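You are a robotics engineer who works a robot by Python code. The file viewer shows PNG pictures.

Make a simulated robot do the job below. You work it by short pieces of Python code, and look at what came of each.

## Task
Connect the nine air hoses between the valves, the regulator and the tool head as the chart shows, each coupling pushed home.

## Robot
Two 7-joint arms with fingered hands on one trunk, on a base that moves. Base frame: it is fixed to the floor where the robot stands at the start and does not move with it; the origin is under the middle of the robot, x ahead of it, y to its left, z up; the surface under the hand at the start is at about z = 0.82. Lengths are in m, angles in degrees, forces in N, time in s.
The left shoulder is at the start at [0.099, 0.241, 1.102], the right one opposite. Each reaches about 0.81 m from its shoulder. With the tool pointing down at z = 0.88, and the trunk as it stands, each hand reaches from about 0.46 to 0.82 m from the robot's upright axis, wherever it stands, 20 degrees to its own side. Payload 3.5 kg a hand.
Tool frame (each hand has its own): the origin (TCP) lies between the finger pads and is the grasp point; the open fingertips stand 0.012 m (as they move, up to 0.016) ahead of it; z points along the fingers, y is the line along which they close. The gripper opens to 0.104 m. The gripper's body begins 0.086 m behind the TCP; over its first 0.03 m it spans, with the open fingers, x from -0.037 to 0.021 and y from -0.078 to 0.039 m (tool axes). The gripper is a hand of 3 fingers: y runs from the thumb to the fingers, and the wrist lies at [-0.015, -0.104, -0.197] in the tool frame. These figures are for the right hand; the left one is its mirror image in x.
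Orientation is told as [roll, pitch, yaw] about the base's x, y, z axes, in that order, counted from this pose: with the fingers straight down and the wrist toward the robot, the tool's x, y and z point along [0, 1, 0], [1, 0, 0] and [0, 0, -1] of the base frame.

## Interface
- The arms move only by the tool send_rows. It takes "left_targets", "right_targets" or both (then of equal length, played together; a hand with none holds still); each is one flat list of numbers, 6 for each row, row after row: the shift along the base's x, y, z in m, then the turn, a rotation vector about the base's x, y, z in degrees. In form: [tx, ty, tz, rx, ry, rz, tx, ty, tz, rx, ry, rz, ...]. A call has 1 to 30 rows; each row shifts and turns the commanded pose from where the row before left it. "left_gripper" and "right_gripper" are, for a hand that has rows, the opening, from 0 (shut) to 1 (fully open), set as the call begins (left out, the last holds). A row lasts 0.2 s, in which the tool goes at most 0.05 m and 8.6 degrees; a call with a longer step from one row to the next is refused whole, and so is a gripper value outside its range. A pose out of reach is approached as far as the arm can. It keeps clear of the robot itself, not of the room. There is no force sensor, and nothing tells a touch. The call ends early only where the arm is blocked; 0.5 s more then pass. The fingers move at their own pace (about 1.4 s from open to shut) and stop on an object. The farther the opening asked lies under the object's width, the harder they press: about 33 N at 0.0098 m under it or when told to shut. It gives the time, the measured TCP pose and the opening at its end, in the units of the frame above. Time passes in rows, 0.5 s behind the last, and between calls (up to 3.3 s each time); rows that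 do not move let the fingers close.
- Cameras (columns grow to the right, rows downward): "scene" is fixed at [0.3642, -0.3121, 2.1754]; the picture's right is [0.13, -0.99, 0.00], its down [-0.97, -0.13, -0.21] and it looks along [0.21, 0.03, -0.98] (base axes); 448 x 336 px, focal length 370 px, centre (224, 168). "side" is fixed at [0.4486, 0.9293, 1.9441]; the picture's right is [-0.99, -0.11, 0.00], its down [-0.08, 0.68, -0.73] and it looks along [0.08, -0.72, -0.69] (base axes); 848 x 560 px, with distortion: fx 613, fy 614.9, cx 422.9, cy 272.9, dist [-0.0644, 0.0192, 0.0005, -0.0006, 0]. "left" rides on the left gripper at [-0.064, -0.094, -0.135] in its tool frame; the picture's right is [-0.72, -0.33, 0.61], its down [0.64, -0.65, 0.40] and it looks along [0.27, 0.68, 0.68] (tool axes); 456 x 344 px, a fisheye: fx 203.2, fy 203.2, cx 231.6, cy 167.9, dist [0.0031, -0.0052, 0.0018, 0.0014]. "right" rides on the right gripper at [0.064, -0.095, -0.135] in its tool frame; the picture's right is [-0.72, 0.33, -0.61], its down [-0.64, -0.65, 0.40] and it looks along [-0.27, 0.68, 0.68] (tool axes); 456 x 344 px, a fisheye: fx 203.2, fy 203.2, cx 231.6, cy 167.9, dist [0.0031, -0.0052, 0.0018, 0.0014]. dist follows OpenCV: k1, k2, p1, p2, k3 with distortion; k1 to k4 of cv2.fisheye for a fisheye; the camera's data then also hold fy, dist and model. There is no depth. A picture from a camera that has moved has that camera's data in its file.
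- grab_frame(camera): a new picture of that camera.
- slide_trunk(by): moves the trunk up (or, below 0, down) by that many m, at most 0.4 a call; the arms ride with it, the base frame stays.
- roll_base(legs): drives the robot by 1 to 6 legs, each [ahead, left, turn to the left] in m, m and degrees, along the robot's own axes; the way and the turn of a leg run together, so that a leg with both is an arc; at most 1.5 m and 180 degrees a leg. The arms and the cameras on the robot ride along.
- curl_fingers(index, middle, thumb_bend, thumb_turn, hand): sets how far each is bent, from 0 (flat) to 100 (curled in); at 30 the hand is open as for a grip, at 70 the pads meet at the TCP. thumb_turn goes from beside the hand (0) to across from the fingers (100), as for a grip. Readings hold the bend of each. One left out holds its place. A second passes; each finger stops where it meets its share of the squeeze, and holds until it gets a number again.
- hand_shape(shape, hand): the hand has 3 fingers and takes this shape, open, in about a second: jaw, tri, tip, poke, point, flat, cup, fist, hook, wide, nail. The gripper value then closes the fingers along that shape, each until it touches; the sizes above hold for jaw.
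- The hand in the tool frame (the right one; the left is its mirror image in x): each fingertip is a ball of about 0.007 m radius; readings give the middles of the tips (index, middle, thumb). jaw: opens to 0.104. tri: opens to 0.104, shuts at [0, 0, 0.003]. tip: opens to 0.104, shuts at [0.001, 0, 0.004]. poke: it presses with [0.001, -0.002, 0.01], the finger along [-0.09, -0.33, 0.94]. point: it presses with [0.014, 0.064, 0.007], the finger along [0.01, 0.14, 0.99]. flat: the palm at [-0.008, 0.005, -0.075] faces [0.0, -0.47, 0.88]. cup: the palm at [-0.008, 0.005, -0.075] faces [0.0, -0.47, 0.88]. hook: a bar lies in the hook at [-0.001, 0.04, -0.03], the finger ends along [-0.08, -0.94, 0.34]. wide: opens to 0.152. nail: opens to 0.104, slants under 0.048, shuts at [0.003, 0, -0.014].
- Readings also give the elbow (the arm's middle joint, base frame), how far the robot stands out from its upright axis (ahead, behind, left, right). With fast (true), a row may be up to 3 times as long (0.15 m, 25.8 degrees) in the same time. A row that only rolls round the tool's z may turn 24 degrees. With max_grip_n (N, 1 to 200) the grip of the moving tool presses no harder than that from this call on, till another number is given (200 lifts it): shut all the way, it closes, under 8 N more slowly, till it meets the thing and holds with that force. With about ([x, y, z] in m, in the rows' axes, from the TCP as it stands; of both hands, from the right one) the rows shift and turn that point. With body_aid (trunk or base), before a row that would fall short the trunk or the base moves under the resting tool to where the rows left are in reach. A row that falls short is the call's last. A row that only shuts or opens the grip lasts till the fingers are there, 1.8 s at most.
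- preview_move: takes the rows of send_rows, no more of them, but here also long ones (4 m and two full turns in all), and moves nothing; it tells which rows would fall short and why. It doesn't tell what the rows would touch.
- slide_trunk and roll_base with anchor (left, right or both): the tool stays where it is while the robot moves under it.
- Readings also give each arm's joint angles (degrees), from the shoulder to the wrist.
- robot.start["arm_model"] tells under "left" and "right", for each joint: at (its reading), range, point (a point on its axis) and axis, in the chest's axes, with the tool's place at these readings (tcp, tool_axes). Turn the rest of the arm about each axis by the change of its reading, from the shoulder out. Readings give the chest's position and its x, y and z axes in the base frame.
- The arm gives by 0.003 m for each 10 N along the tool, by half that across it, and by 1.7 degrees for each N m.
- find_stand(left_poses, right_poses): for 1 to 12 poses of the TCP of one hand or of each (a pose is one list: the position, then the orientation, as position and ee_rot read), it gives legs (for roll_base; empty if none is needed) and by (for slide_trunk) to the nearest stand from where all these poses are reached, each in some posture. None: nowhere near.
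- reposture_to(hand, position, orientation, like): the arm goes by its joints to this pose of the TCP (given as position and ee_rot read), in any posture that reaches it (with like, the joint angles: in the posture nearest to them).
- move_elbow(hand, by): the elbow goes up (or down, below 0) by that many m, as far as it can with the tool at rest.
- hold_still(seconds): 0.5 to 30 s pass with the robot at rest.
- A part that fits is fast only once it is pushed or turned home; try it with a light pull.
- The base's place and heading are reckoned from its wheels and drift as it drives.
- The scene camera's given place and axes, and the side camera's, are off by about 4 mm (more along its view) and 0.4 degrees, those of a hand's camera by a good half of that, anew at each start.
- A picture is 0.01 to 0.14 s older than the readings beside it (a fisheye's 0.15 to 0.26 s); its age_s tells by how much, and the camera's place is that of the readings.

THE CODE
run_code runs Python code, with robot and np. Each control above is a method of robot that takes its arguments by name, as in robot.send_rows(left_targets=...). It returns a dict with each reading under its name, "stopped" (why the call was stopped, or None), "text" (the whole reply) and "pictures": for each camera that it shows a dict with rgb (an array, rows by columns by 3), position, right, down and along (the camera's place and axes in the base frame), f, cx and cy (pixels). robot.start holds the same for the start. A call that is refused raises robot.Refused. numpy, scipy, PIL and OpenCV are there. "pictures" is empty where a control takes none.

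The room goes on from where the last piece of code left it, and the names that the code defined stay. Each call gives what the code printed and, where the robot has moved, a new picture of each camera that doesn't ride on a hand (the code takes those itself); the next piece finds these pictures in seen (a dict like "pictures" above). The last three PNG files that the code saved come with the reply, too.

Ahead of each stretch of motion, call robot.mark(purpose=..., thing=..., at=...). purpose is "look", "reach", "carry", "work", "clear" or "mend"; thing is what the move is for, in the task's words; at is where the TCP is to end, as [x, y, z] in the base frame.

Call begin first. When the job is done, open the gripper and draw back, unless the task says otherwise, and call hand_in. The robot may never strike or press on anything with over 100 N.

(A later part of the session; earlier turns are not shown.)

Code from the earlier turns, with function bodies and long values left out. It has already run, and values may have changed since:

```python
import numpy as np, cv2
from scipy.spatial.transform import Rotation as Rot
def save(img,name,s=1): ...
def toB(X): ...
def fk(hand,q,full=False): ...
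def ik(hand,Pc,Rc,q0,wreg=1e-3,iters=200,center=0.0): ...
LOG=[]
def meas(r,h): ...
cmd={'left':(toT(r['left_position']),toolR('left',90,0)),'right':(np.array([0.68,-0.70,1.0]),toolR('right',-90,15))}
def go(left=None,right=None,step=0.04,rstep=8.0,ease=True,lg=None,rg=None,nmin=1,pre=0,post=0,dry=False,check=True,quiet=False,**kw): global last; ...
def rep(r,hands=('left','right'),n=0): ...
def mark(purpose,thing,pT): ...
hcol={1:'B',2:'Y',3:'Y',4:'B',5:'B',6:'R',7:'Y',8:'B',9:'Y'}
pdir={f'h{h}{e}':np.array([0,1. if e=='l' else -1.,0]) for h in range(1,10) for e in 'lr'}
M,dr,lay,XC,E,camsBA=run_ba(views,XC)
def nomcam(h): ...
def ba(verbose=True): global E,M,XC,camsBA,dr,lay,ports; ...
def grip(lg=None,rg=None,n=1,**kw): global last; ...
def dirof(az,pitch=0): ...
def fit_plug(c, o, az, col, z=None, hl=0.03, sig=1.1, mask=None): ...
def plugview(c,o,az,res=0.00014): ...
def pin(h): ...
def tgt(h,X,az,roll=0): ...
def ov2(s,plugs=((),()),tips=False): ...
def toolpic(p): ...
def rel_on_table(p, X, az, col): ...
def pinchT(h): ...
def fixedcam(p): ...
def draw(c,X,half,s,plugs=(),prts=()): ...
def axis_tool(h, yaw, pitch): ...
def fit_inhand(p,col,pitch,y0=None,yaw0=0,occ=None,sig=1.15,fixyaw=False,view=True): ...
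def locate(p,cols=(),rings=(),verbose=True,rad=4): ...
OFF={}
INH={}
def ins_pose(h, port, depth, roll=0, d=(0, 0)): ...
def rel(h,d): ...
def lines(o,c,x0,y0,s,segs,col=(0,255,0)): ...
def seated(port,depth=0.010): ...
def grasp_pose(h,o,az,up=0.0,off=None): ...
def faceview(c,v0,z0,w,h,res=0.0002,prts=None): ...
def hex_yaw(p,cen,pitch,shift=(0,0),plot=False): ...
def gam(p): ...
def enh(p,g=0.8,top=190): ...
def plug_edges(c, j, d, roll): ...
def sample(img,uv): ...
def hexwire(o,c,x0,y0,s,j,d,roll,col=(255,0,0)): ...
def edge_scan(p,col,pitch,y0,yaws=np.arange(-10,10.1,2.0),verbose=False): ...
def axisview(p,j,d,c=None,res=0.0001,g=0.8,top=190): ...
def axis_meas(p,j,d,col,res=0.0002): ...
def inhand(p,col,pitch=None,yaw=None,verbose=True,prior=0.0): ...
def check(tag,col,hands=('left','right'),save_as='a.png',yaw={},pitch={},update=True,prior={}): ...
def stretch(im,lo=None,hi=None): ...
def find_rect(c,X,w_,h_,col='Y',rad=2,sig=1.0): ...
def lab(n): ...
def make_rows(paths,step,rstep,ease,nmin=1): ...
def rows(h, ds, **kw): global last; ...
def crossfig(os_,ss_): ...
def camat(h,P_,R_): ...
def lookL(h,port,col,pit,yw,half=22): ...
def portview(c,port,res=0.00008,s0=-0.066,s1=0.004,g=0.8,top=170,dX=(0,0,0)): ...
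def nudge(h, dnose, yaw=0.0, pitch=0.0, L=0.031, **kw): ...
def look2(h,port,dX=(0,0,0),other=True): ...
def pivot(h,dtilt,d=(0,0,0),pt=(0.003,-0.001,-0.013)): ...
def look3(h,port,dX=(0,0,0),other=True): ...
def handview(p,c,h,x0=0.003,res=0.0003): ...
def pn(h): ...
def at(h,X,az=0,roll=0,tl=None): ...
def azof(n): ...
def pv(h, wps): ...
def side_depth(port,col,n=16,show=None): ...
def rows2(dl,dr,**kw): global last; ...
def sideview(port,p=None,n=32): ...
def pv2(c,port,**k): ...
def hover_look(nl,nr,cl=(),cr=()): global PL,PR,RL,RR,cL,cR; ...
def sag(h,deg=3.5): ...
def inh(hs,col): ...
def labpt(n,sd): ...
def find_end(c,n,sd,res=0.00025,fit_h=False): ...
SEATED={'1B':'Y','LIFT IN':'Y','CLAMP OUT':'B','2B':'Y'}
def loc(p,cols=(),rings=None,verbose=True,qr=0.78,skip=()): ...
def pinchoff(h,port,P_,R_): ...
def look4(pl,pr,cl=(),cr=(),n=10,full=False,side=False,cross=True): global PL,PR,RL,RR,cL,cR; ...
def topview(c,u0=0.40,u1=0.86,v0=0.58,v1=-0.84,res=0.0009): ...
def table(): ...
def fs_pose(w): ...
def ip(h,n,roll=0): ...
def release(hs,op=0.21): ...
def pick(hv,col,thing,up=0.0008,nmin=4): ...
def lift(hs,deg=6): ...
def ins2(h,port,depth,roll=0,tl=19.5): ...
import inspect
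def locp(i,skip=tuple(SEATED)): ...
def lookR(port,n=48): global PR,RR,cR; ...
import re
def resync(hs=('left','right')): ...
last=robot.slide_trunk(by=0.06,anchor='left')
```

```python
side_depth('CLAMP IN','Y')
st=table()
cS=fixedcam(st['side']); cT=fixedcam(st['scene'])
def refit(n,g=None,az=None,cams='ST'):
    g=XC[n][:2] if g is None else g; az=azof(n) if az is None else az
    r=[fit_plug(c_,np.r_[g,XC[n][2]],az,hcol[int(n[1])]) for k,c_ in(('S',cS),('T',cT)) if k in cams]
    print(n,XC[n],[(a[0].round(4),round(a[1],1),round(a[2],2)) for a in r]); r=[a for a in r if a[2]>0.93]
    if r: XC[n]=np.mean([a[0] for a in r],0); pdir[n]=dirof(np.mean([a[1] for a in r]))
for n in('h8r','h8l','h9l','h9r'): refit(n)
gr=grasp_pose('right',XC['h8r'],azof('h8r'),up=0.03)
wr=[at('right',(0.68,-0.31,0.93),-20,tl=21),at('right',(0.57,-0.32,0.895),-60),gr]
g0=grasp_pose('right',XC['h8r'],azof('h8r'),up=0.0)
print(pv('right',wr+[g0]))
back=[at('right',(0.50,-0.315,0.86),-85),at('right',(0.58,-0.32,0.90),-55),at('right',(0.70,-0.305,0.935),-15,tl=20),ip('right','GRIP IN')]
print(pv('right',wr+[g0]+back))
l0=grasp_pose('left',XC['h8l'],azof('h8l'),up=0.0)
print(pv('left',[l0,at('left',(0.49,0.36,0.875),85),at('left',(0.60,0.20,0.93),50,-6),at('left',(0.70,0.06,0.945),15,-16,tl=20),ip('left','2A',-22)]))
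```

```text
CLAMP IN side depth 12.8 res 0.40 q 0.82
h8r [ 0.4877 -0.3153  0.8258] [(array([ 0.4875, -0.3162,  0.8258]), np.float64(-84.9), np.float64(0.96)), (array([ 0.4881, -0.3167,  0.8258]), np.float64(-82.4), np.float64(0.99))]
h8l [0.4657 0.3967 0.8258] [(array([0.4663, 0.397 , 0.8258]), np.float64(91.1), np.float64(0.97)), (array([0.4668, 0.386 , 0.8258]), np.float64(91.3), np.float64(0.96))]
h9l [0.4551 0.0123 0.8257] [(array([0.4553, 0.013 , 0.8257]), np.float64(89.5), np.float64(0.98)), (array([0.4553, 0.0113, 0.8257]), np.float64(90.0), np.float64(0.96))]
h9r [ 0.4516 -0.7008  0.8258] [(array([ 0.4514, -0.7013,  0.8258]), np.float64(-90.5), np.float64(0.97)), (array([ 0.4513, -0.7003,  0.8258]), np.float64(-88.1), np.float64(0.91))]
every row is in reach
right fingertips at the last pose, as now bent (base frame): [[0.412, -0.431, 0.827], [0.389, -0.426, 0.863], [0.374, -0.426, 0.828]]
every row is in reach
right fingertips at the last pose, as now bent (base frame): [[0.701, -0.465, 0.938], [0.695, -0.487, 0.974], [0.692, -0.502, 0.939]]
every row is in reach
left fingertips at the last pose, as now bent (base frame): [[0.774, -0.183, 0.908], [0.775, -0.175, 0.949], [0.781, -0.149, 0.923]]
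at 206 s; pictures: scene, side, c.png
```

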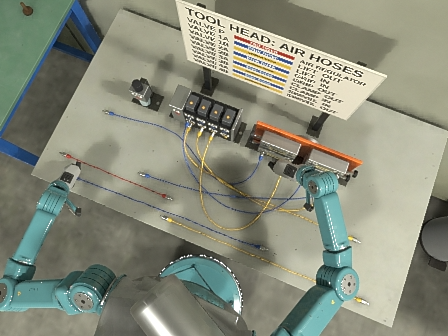

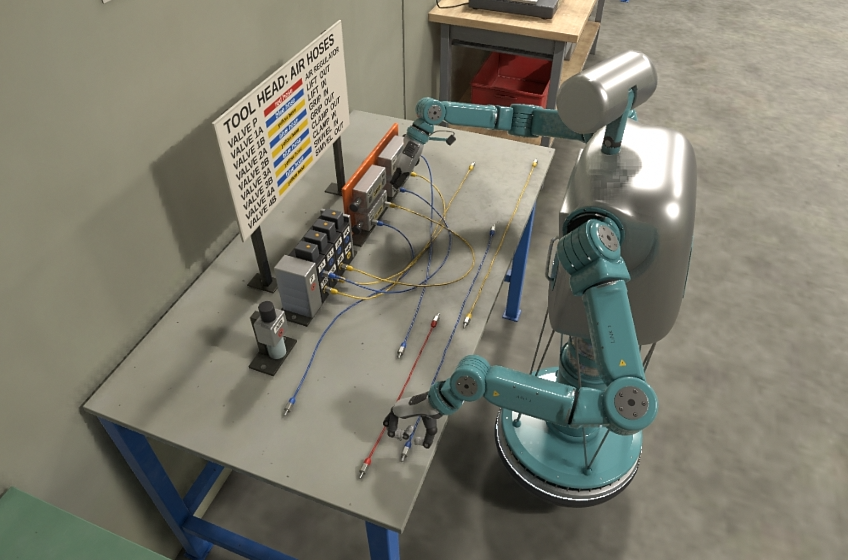

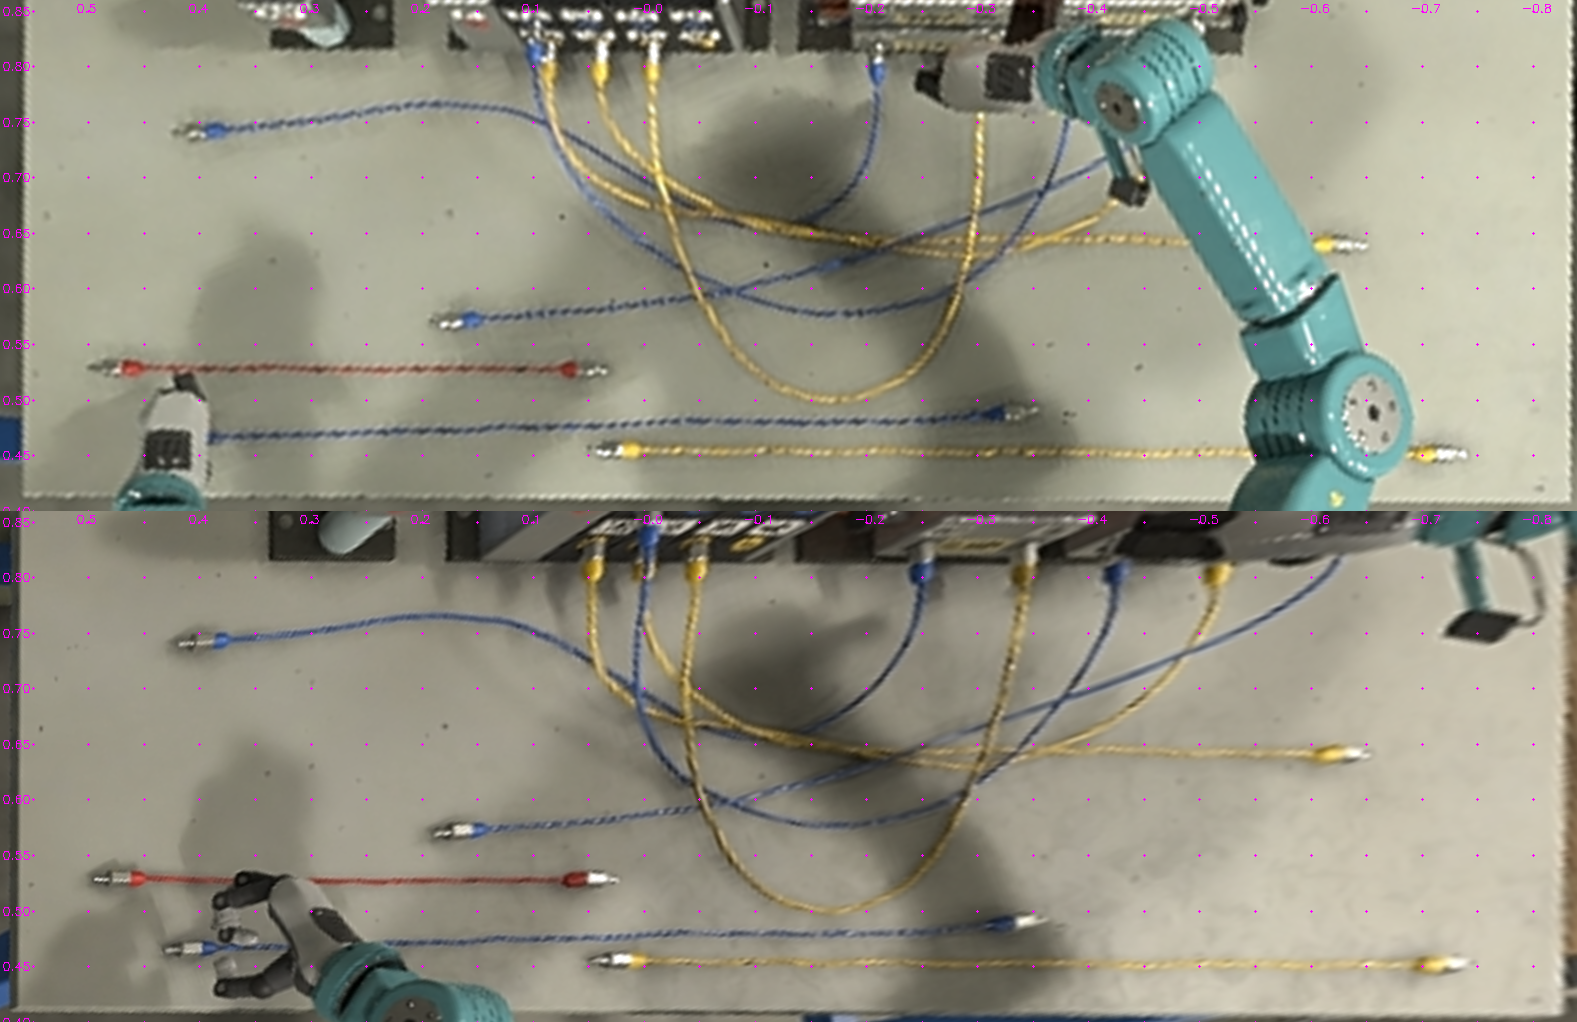

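```python
XC['h8l']=np.array([0.4663,0.397,0.8258]); pdir['h8l']=dirof(91.2)
mark('reach','blue hose plug for GRIP IN',gr[0])
go(right=wr,rg=0.2)
hv=hover_look('h8l','h8r',('h6l',),('h9l',))
```

```text
t=208.6 n=12 right pos [ 0.4864 -0.3265  0.8438] err_mm [-2.5 -0.5  0.3] rot_err [ 0.1 -0.4  0.1] gap 0.0207 bend [72.0, 93.0, 50.0, 100.0] q [82, 29, -110, 142, 27, -115, 97]
left tcp [0.4632 0.4052 0.8423] -cmd [-3.2 -0.7 -0. ] rot [0.2 0.1 0.1] AIR(0.1,-0.1)
right tcp [ 0.4866 -0.3276  0.8428] -cmd [-2.3 -1.6 -0.7] rot [ 0.1 -0.4  0.1] GRIP IN(-0.1,-0.0) GRIP OUT(-0.0,0.1) SWIVEL OUT(0.3,-0.1)
h8l [0.4682 0.3979 0.8258] moved [1.9 0.9 0. ] az 90.0 q 0.96
h8r [ 0.4872 -0.3171  0.8258] moved [-0.6 -0.7  0. ] az -82.7 q 0.97
at 209 s; pictures: scene, side, b.png, a.png
```

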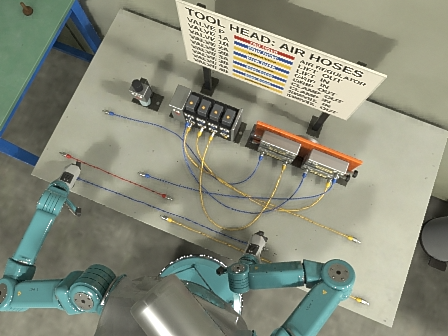

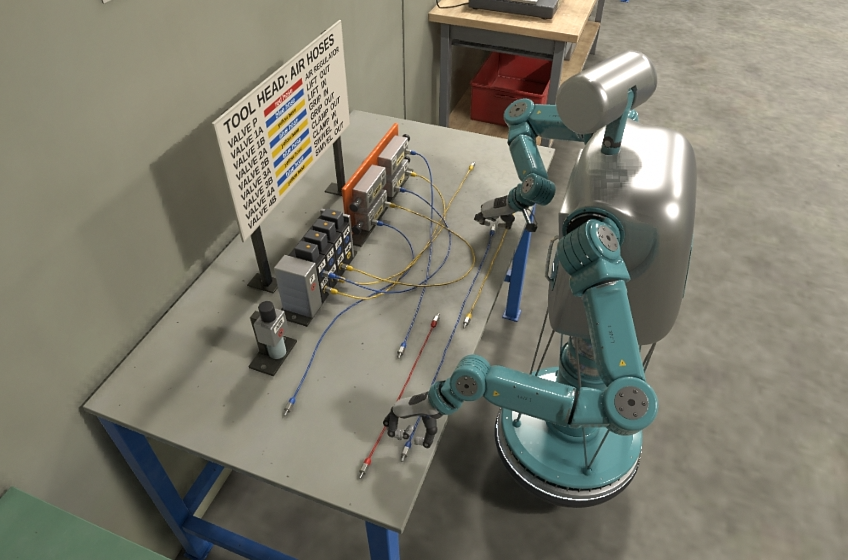

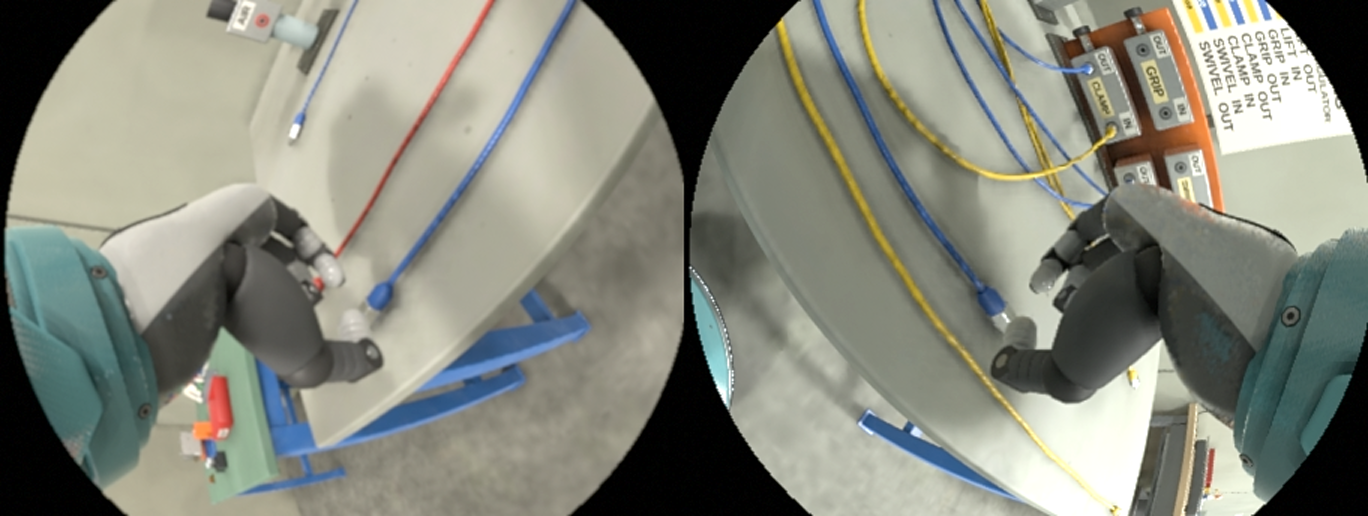

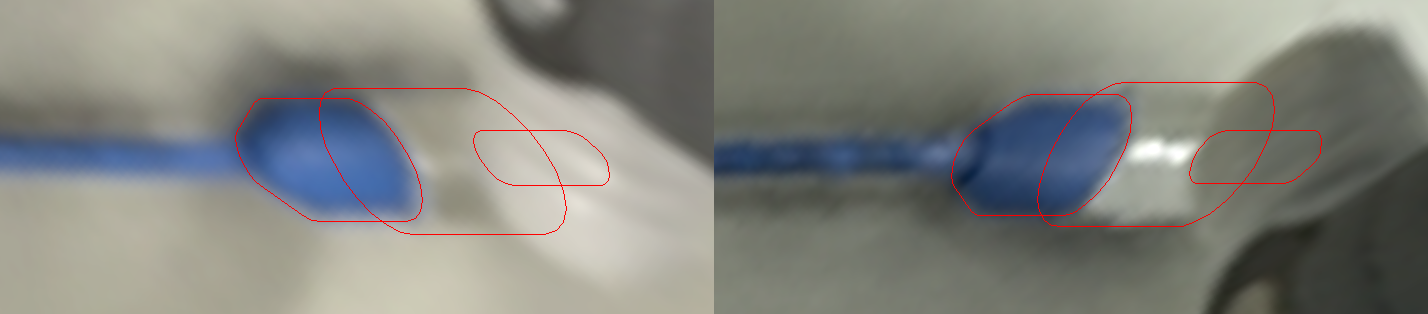

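```python
o,az,off=hv['left']; hv['left']=(o-[0.0006,0,0],90.6,off)
pick(hv,'B','blue hose plugs for 2A and GRIP IN')
```

```text
t=211.3 n=0 left pos [0.4672 0.4071 0.8171] err_mm [-3.5 -1.4  2.7] rot_err [-0.   0.   0.3] gap 0.0101 bend [74.0, 97.0, 50.0, 100.0] q [138, 130, -139, 117, 37, -50, 1]
t=211.3 n=0 right pos [ 0.4887 -0.3258  0.8169] err_mm [-2.1 -0.8  2.3] rot_err [ 0.  -0.2  0. ] gap 0.01 bend [74.0, 97.0, 50.0, 100.0] q [83, 28, -117, 138, 24, -110, 99]
   tips [[-0.0032, 0.0112, -0.0133], [0.0081, -0.003, -0.0518], [-0.0028, -0.0137, -0.0162]]
   tips [[0.0033, 0.011, -0.0138], [-0.0078, -0.0029, -0.0534], [0.002, -0.0142, -0.0162]]
   left off [-0.4  0.  -0.5] y0 -1.2 | hose t -0.1 0.1 sil -7.8 (0.09) | yaw hose 1.5 long -0.5 -> -0.1 q 0.96
left [ 0.0017 -0.0012 -0.0127] [ 0.9205 -0.0015  0.3907] [[-0.0032, 0.0112, -0.0133], [0.0081, -0.003, -0.0518], [-0.0028, -0.0137, -0.0162]]
   right off [0.3 0.  2. ] y0 -1.5 | hose t 0.1 -0.1 sil -8.2 (0.16) | yaw hose -1.5 long 1.2 -> 0.5 q 0.94
right [-0.0019 -0.0014 -0.0103] [-0.9272  0.0081  0.3746] [[0.0033, 0.011, -0.0138], [-0.0078, -0.0029, -0.0534], [0.002, -0.0142, -0.0162]]
at 211 s; pictures: scene, side, c.png
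```

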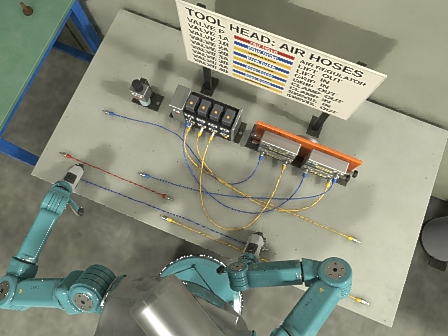

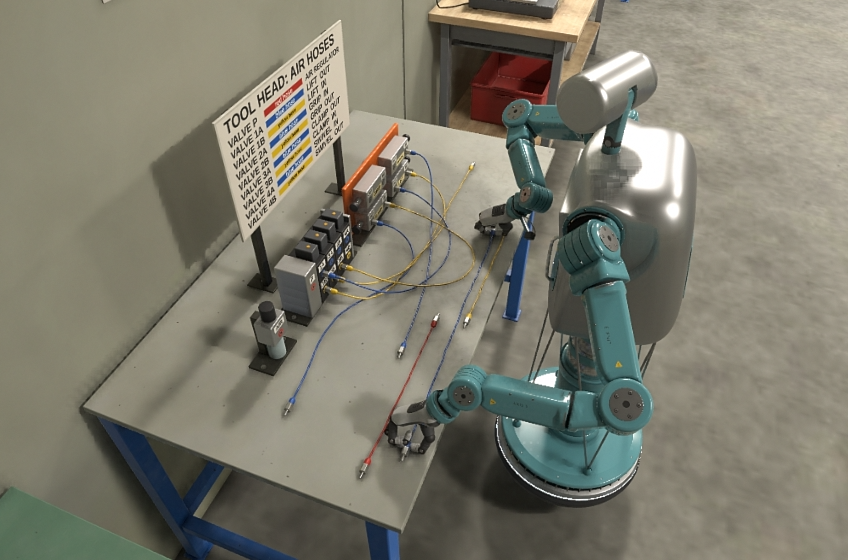

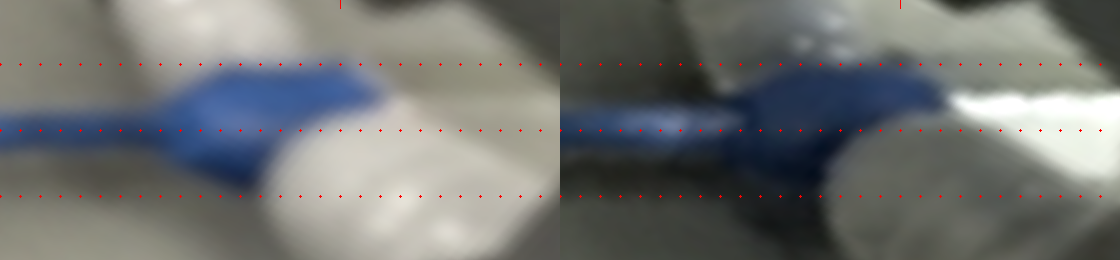

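```python
from scipy.interpolate import PchipInterpolator
from scipy.spatial.transform import Slerp
def sync(wl,wr,k=40):
    # both paths on one clock: resample so that waypoint i is passed together
    W={'left':[cmd['left']]+wl,'right':[cmd['right']]+wr}; m=len(wl)
    seg=[max(max(np.linalg.norm(W[h][i+1][0]-W[h][i][0])/0.04,np.degrees(Rot.from_matrix(W[h][i+1][1]@W[h][i][1].T).magnitude())/7.5) for h in W) for i in range(m)]
    T=np.r_[0,np.cumsum(seg)]; n=int(np.ceil(T[-1]*1.12))+2
    v=np.ones(n); v[0]=0.5; v[-3:]=[0.7,0.45,0.25]; t=np.r_[0,np.cumsum(v)]/v.sum()*T[-1]; t[-1]=T[-1]; out={}; P={}
    for h in W:
        p=PchipInterpolator(T,np.array([w[0] for w in W[h]]))(t); r=Slerp(T,Rot.from_matrix([w[1] for w in W[h]]))(t); P[h]=p
        out[h]=np.array([np.r_[toB(p[i+1]-p[i]),toB(np.degrees((r[i+1]*r[i].inv()).as_rotvec()))] for i in range(n)])
    return out,P
def go2(wl,wr,dry=False,**kw):
    global last
    out,P=sync(wl,wr); a={h+'_targets':[float(v) for v in x.ravel()] for h,x in out.items()}
    t=robot.preview_move(**a)['text']; print(len(out['left']),'rows',t.split('\n')[0],'| max',[(np.linalg.norm(x[:,:3],axis=1).max().round(3),np.linalg.norm(x[:,3:],axis=1).max().round(1)) for x in out.values()])
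    if dry or 'short' in t: print(t); print('span',np.linalg.norm(P['left']-P['right'],axis=1).round(3)); assert dry; return
    last=robot.send_rows(**a,**kw); cmd['left']=wl[-1]; cmd['right']=wr[-1]; LOG.append((dict(cmd),{k:v for k,v in last.items() if k!='pictures'})); rep(last,['left','right'],len(out['left']))
    if last['stopped']: print('STOPPED',last['stopped'])
INH0=dict(INH); sag('left',8); sag('right',8)
OFF['left']=np.array([-0.002,-0.001,0.0]); OFF['right']=np.array([-0.001,0.0005,-0.0018])
fl=ins2('left','2A',-0.0055,-22); fr=ins2('right','GRIP IN',-0.0055)
INH.update(INH0)
wl=[at('left',(0.48,0.386,0.895),88),at('left',(0.58,0.375,0.96),80),at('left',(0.65,0.22,0.965),50,-6),at('left',(0.715,0.07,0.95),15,-17,tl=20),(fl[0]+[-0.018,0,0.004],fl[1]),fl]
wr=[at('right',(0.51,-0.313,0.865),-82),at('right',(0.58,-0.312,0.92),-72),at('right',(0.645,-0.305,0.95),-45),at('right',(0.715,-0.30,0.95),-15,tl=20),(fr[0]+[-0.018,0,0.004],fr[1]),fr]
go2(wl,wr,dry=True)
```

```text
left plug el 4.2 az -0.7
right plug el 5.5 az -0.1
21 rows every row is in reach | max [(np.float64(0.042), np.float64(6.5)), (np.float64(0.028), np.float64(6.3))]
every row is in reach
left fingertips at the last pose, as now bent (base frame): [[0.752, -0.167, 0.906], [0.749, -0.169, 0.948], [0.757, -0.146, 0.917]]
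right fingertips at the last pose, as now bent (base frame): [[0.673, -0.466, 0.936], [0.667, -0.478, 0.977], [0.667, -0.49, 0.938]]
span [0.734 0.729 0.72  0.714 0.711 0.708 0.704 0.688 0.656 0.616 0.574 0.537 0.506 0.474 0.443 0.414 0.388 0.366 0.344 0.337 0.336 0.336]
at 211 s; pictures: scene, side
```

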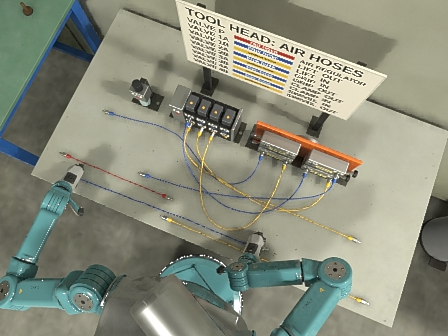

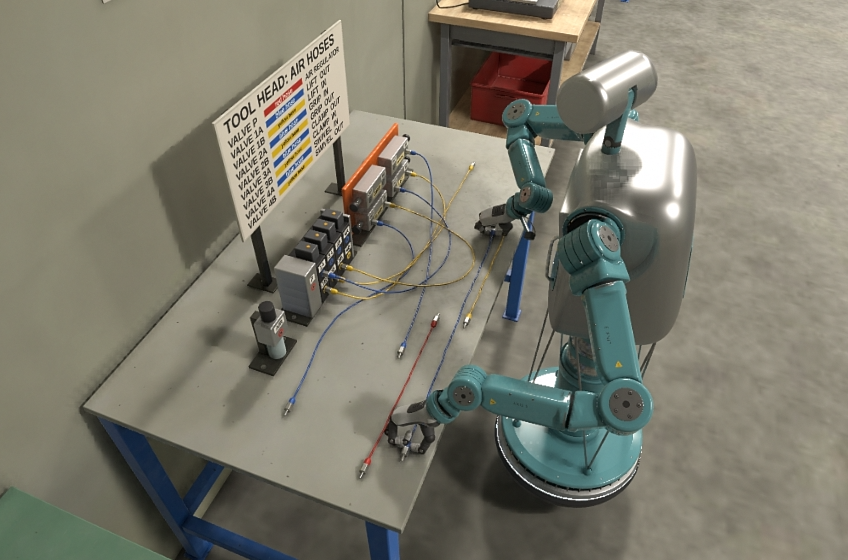

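```python
mark('carry','blue hose to 2A and GRIP IN',fl[0])
rows2([[0,-0.5,6],[0,-1.5,8],[0,-2,8]],[[0,0,6],[0,0.5,8],[0,0.5,8]],max_grip_n=9)
assert all(0.005<last[h+'_finger_gap'] for h in ('left','right'))
sag('left',8); sag('right',8)
go2(wl,wr,max_grip_n=10)
s=look4('2A','GRIP IN',side=False,full=True,n=16)
save(np.hstack([sideview('GRIP IN'),sideview('2A')]),'c.png')
```

```text
t=212.3 n=3 left pos [0.4678 0.4043 0.8387] err_mm [-2.9 -0.1  2.3] rot_err [-0.   0.   0.3] gap 0.0091 bend [74.0, 98.0, 50.0, 100.0] q [136, 129, -135, 120, 40, -53, 2]
t=212.3 n=3 right pos [ 0.4885 -0.3252  0.8383] err_mm [-2.2 -1.1  1.7] rot_err [ 0.  -0.2  0. ] gap 0.0089 bend [74.0, 98.0, 50.0, 100.0] q [85, 28, -113, 140, 28, -112, 98]
20 rows every row is in reach | max [(np.float64(0.043), np.float64(6.6)), (np.float64(0.029), np.float64(6.5))]
t=216.8 n=20 left pos [0.776  0.0378 0.8991] err_mm [-3.5 -0.7  1.4] rot_err [ 0.2  0.  -0.1] gap 0.0083 bend [74.0, 100.0, 50.0, 100.0] q [106, 30, -112, 69, 106, -53, -65]
t=216.8 n=20 right pos [ 0.7736 -0.2954  0.9221] err_mm [-2.7  1.4 -0.4] rot_err [ 0.2  0.1 -0.1] gap 0.0073 bend [75.0, 100.0, 50.0, 100.0] q [96, 32, -94, 70, 113, -48, -68]
left tcp [0.7747 0.0385 0.8962] -cmd [-4.9 -0.  -1.5] rot [ 0.3 -0.  -0.1] GRIP OUT(0.2,-0.0) P(0.0,0.0)
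right tcp [ 0.7746 -0.2947  0.9204] -cmd [-1.6  2.1 -2.1] rot [ 0.2  0.  -0.2] *LIFT OUT(-0.3,-0.7) *CLAMP IN(0.8,-0.8) 3A(0.4,0.2) 4A(-0.1,-0.0) 4B(-0.2,0.1) SWIVEL OUT(-0.2,-0.0) LI<(0.3,0.0)
   right pinch-port u -42.8 v 2.0 z -3.7
   left pinch-port u -44.2 v 2.2 z -6.2
at 217 s; pictures: scene, side, b.png, a.png, c.png
```

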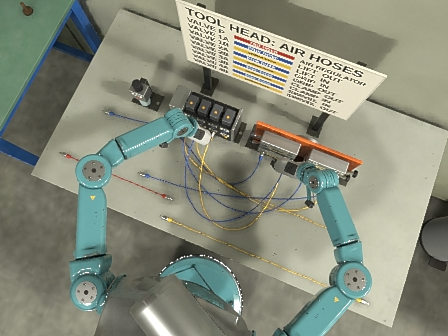

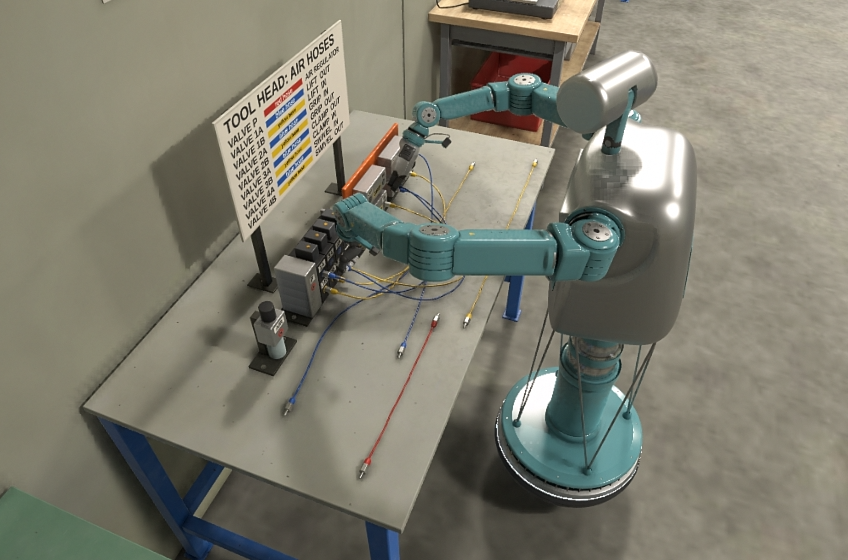

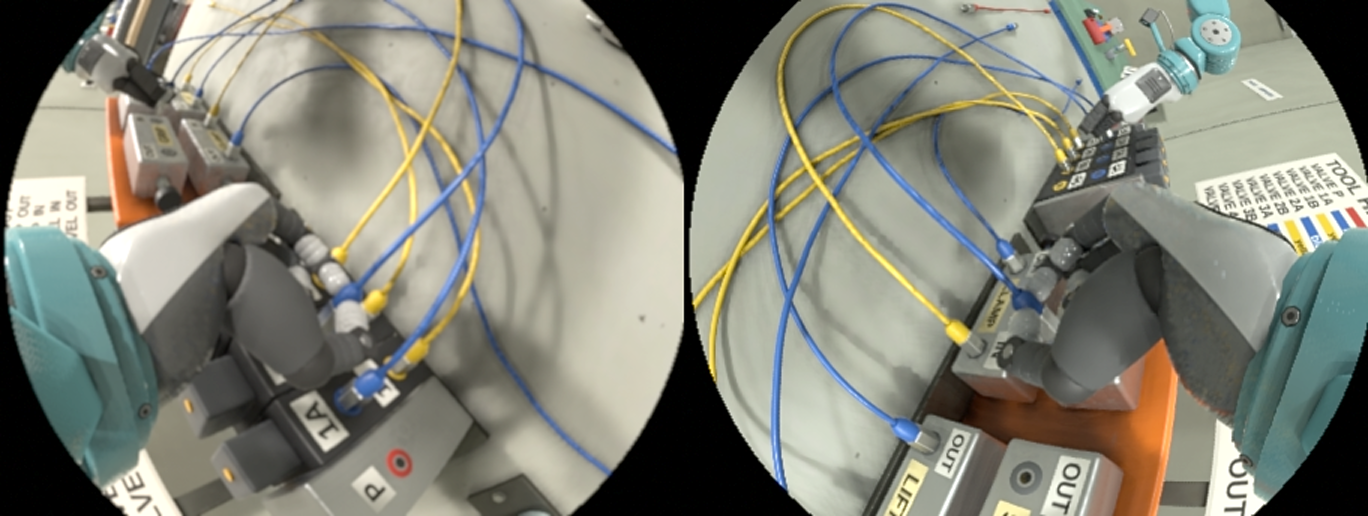

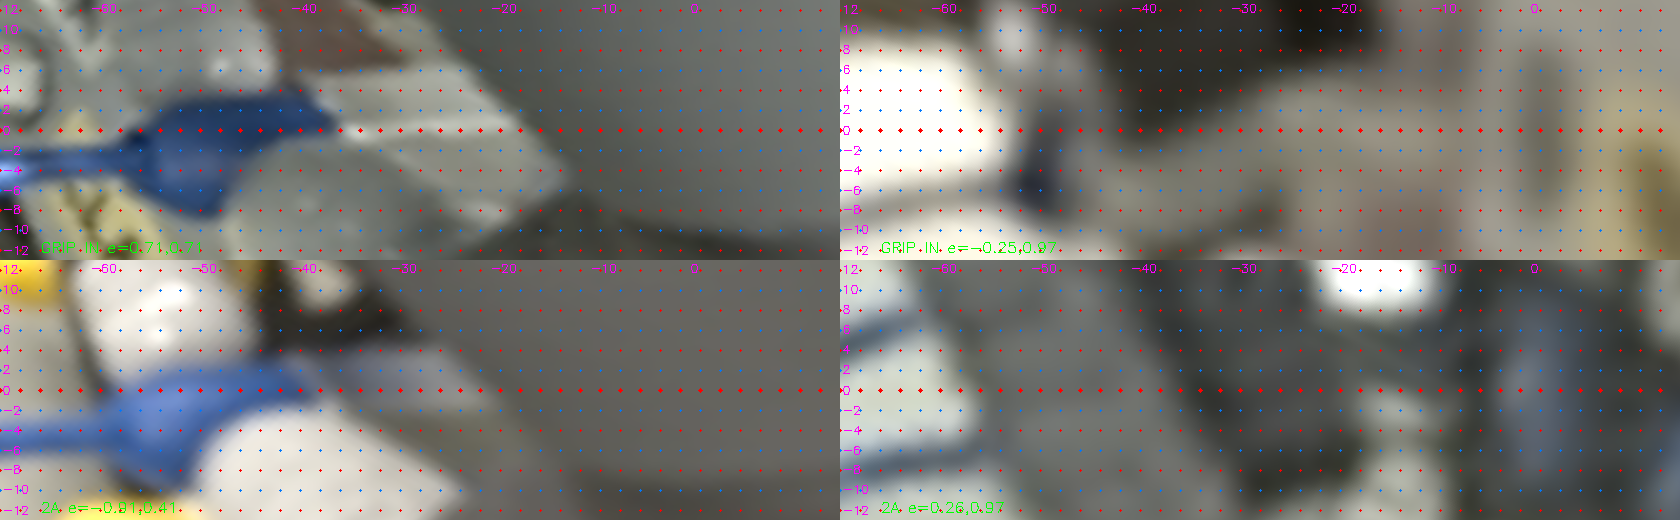

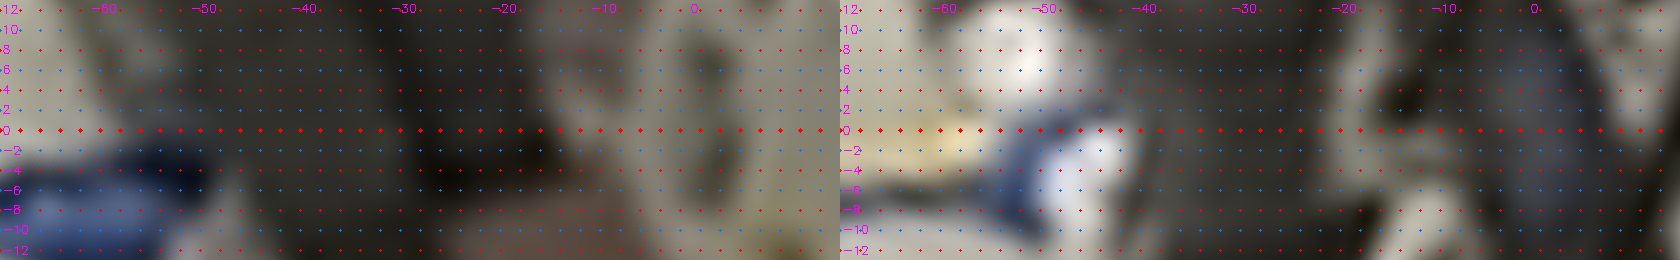

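```python
mark('work','hose plugs into 2A and GRIP IN',cmd['left'][0]+[0.012,-0.002,0.003])
rows2([[2.5,-0.9,1.3],[2.5,-0.6,1.0],[0,0,0]],[[2,0,0],[2,0,0],[0,0,0]],max_grip_n=10)
s=look4('2A','GRIP IN',n=16)
save(np.hstack([sideview('GRIP IN'),sideview('2A')]),'c.png')
```

```text
t=217.9 n=3 left pos [0.7799 0.0376 0.9007] err_mm [-4.7  0.6  0.7] rot_err [ 0.2  0.  -0.1] gap 0.0084 bend [74.0, 99.0, 50.0, 100.0] q [105, 30, -111, 67, 107, -53, -66]
t=217.9 n=3 right pos [ 0.7775 -0.2945  0.9231] err_mm [-2.8  2.3  0.6] rot_err [-0.  -0.1 -0.1] gap 0.0073 bend [75.0, 99.0, 50.0, 100.0] q [96, 31, -93, 68, 113, -49, -69]
left tcp [0.7802 0.0371 0.8991] -cmd [-4.4  0.1 -0.9] rot [ 0.2 -0.  -0.1] *3B(-0.5,0.9) GRIP OUT(0.0,-0.0) P(-0.1,-0.0)
right tcp [ 0.7793 -0.2945  0.9215] -cmd [-1.   2.3 -1. ] rot [ 0.2 -0.1 -0.3] *LIFT OUT(-0.4,-0.9) *CLAMP IN(0.8,-1.0) 3A(0.3,0.2) 4B(-0.0,-0.0) SWIVEL OUT(-0.1,-0.1) CL>(-0.3,0.5) LI<(0.3,-0.1)
   right pinch-port u -38.2 v 2.2 z -2.6
   left pinch-port u -38.7 v 0.9 z -3.3
at 218 s; pictures: scene, side, a.png, c.png
```

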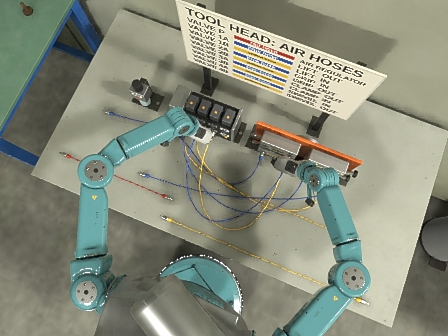

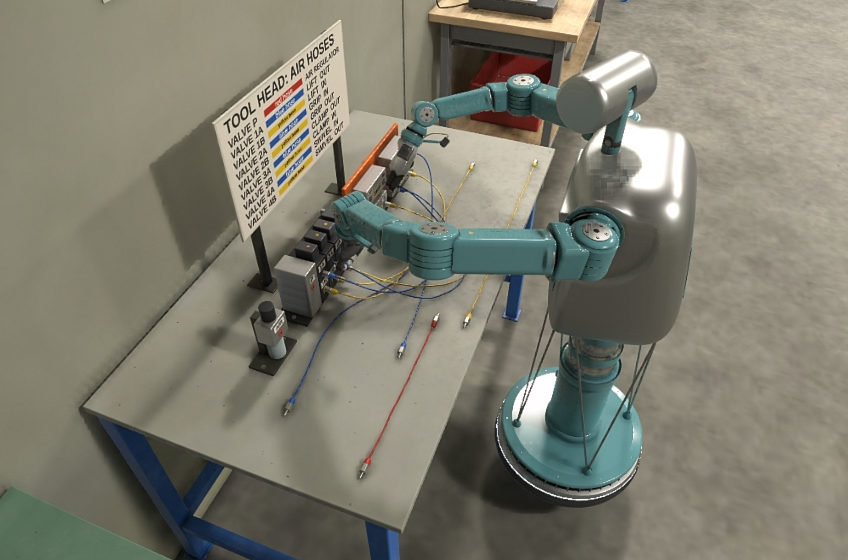

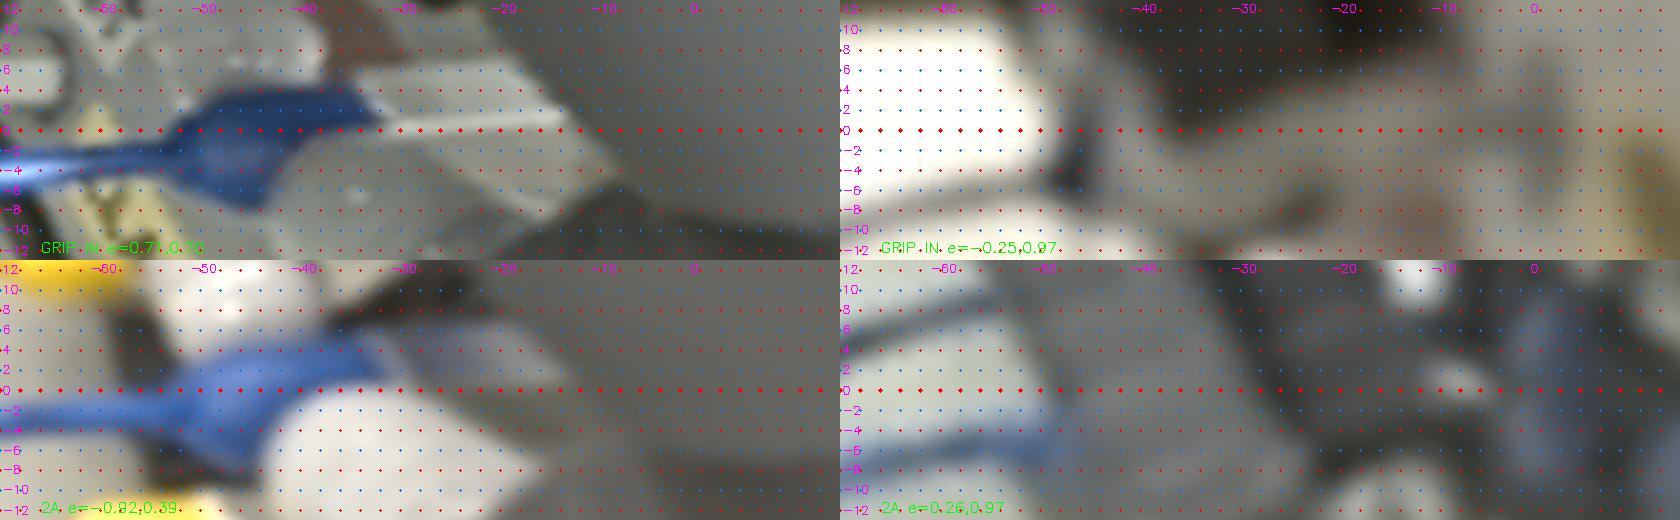

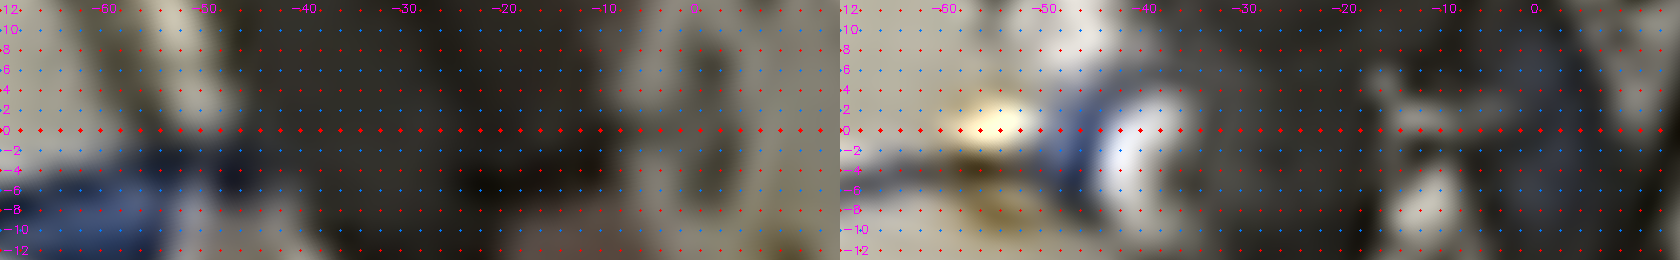

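```python
rows2([[2,-0.4,0],[2.2,0,0],[2.2,0.2,0],[0,0,0]],[[1.8,-0.2,-0.7],[2.2,0,0],[2.2,0,0],[0,0,0]],max_grip_n=10)
s=look4('2A','GRIP IN',n=12)
save(np.hstack([sideview('GRIP IN'),sideview('2A')]),'c.png')
```

```text
t=219.2 n=4 left pos [0.7866 0.0352 0.9024] err_mm [-4.4 -1.6  2.4] rot_err [ 0.3  0.1 -0. ] gap 0.0084 bend [75.0, 100.0, 50.0, 100.0] q [104, 28, -110, 64, 108, -54, -68]
t=219.2 n=4 right pos [ 0.7841 -0.2954  0.9227] err_mm [-2.3  1.6  0.9] rot_err [-0.  -0.1 -0.1] gap 0.0073 bend [75.0, 99.0, 50.0, 100.0] q [95, 30, -92, 65, 114, -50, -71]
left tcp [0.7866 0.0357 0.8998] -cmd [-4.4 -1.1 -0.2] rot [ 0.3  0.1 -0.1] GRIP OUT(0.2,0.0) P(-0.0,0.1)
right tcp [ 0.785  -0.2942  0.9208] -cmd [-1.4  2.8 -1.1] rot [ 0.2 -0.1 -0.3] *LIFT OUT(-0.3,-0.9) *CLAMP IN(0.8,-1.0) 3A(0.5,0.1) 4A(0.0,-0.0) 4B(-0.1,-0.0) SWIVEL OUT(-0.2,-0.2) CL>(-0.3,0.6) LI<(0.2,0.0)
   right pinch-port u -32.4 v 2.5 z -3.3
   left pinch-port u -32.3 v -0.5 z -2.6
at 219 s; pictures: scene, side, a.png, c.png
```

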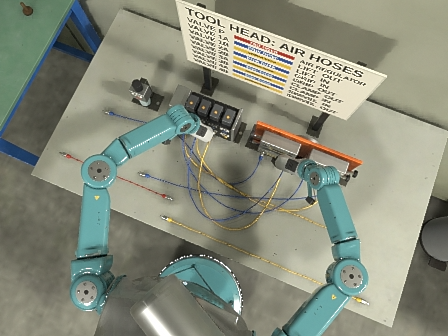

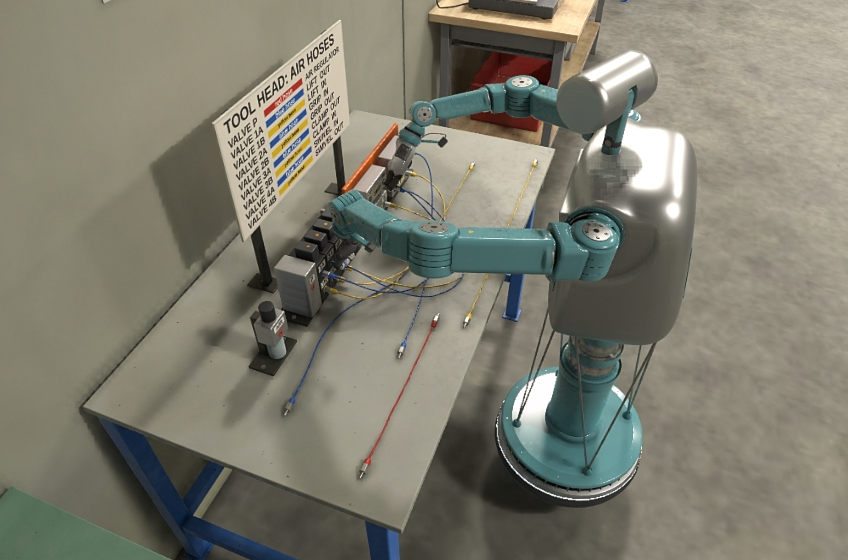

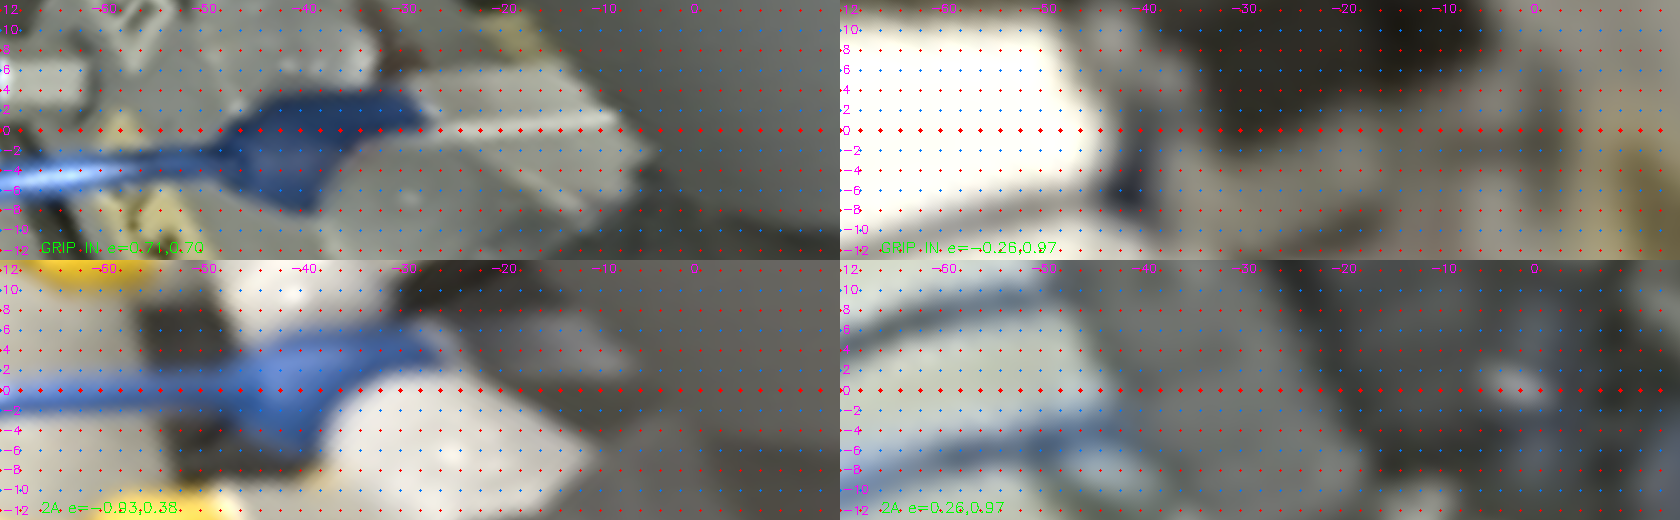

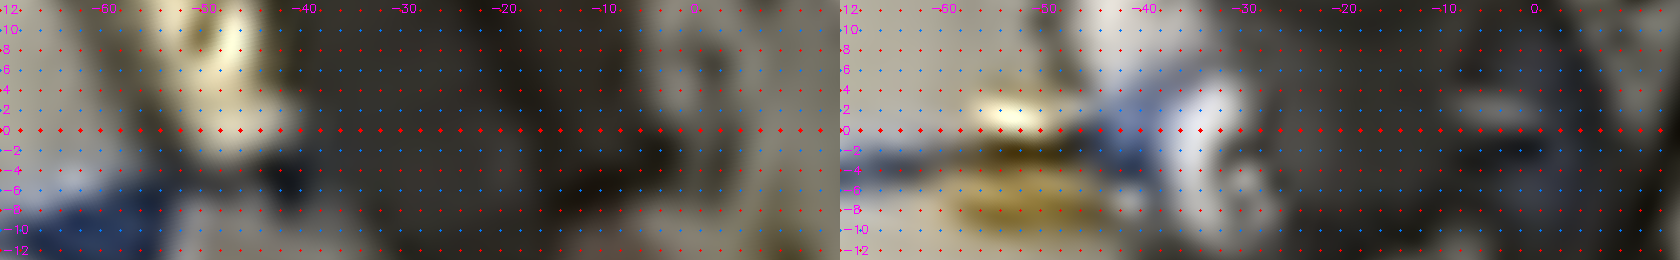

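```python
rows2([[0.8,0.4,1.0],[1,0.4,1.0],[1.2,0.4,0.8],[0,0,0]],[[0.8,-0.8,1.4],[1,-0.8,1.4],[1.2,-0.6,1.1],[0,0,0]],max_grip_n=10)
s=look4('2A','GRIP IN',n=10)
```

```text
t=220.5 n=4 left pos [0.7894 0.0368 0.9031] err_mm [-4.6 -1.2  0.3] rot_err [ 0.3  0.1 -0.1] gap 0.0079 bend [74.0, 100.0, 50.0, 100.0] q [104, 28, -110, 62, 108, -55, -69]
t=220.5 n=4 right pos [ 0.7849 -0.2967  0.9276] err_mm [-4.6  2.5  1.9] rot_err [0.1 0.2 0.2] gap 0.0077 bend [75.0, 100.0, 50.0, 100.0] q [95, 29, -92, 64, 114, -51, -71]
left tcp [0.789  0.0369 0.9013] -cmd [-5.  -1.1 -1.5] rot [ 0.3  0.1 -0.1] GRIP OUT(0.1,0.0) P(-0.0,0.1)
right tcp [ 0.786  -0.2961  0.9256] -cmd [-3.5  3.1 -0.1] rot [0.1 0.2 0.2] *LIFT OUT(-0.1,-0.9) *CLAMP IN(1.0,-0.5) SWIVEL OUT(-0.2,-0.1) CL>(-0.2,1.1) LI<(0.5,-0.1)
   right pinch-port u -31.4 v 0.6 z 1.6
   left pinch-port u -29.9 v 0.7 z -1.1
at 221 s; pictures: scene, side, a.png
```

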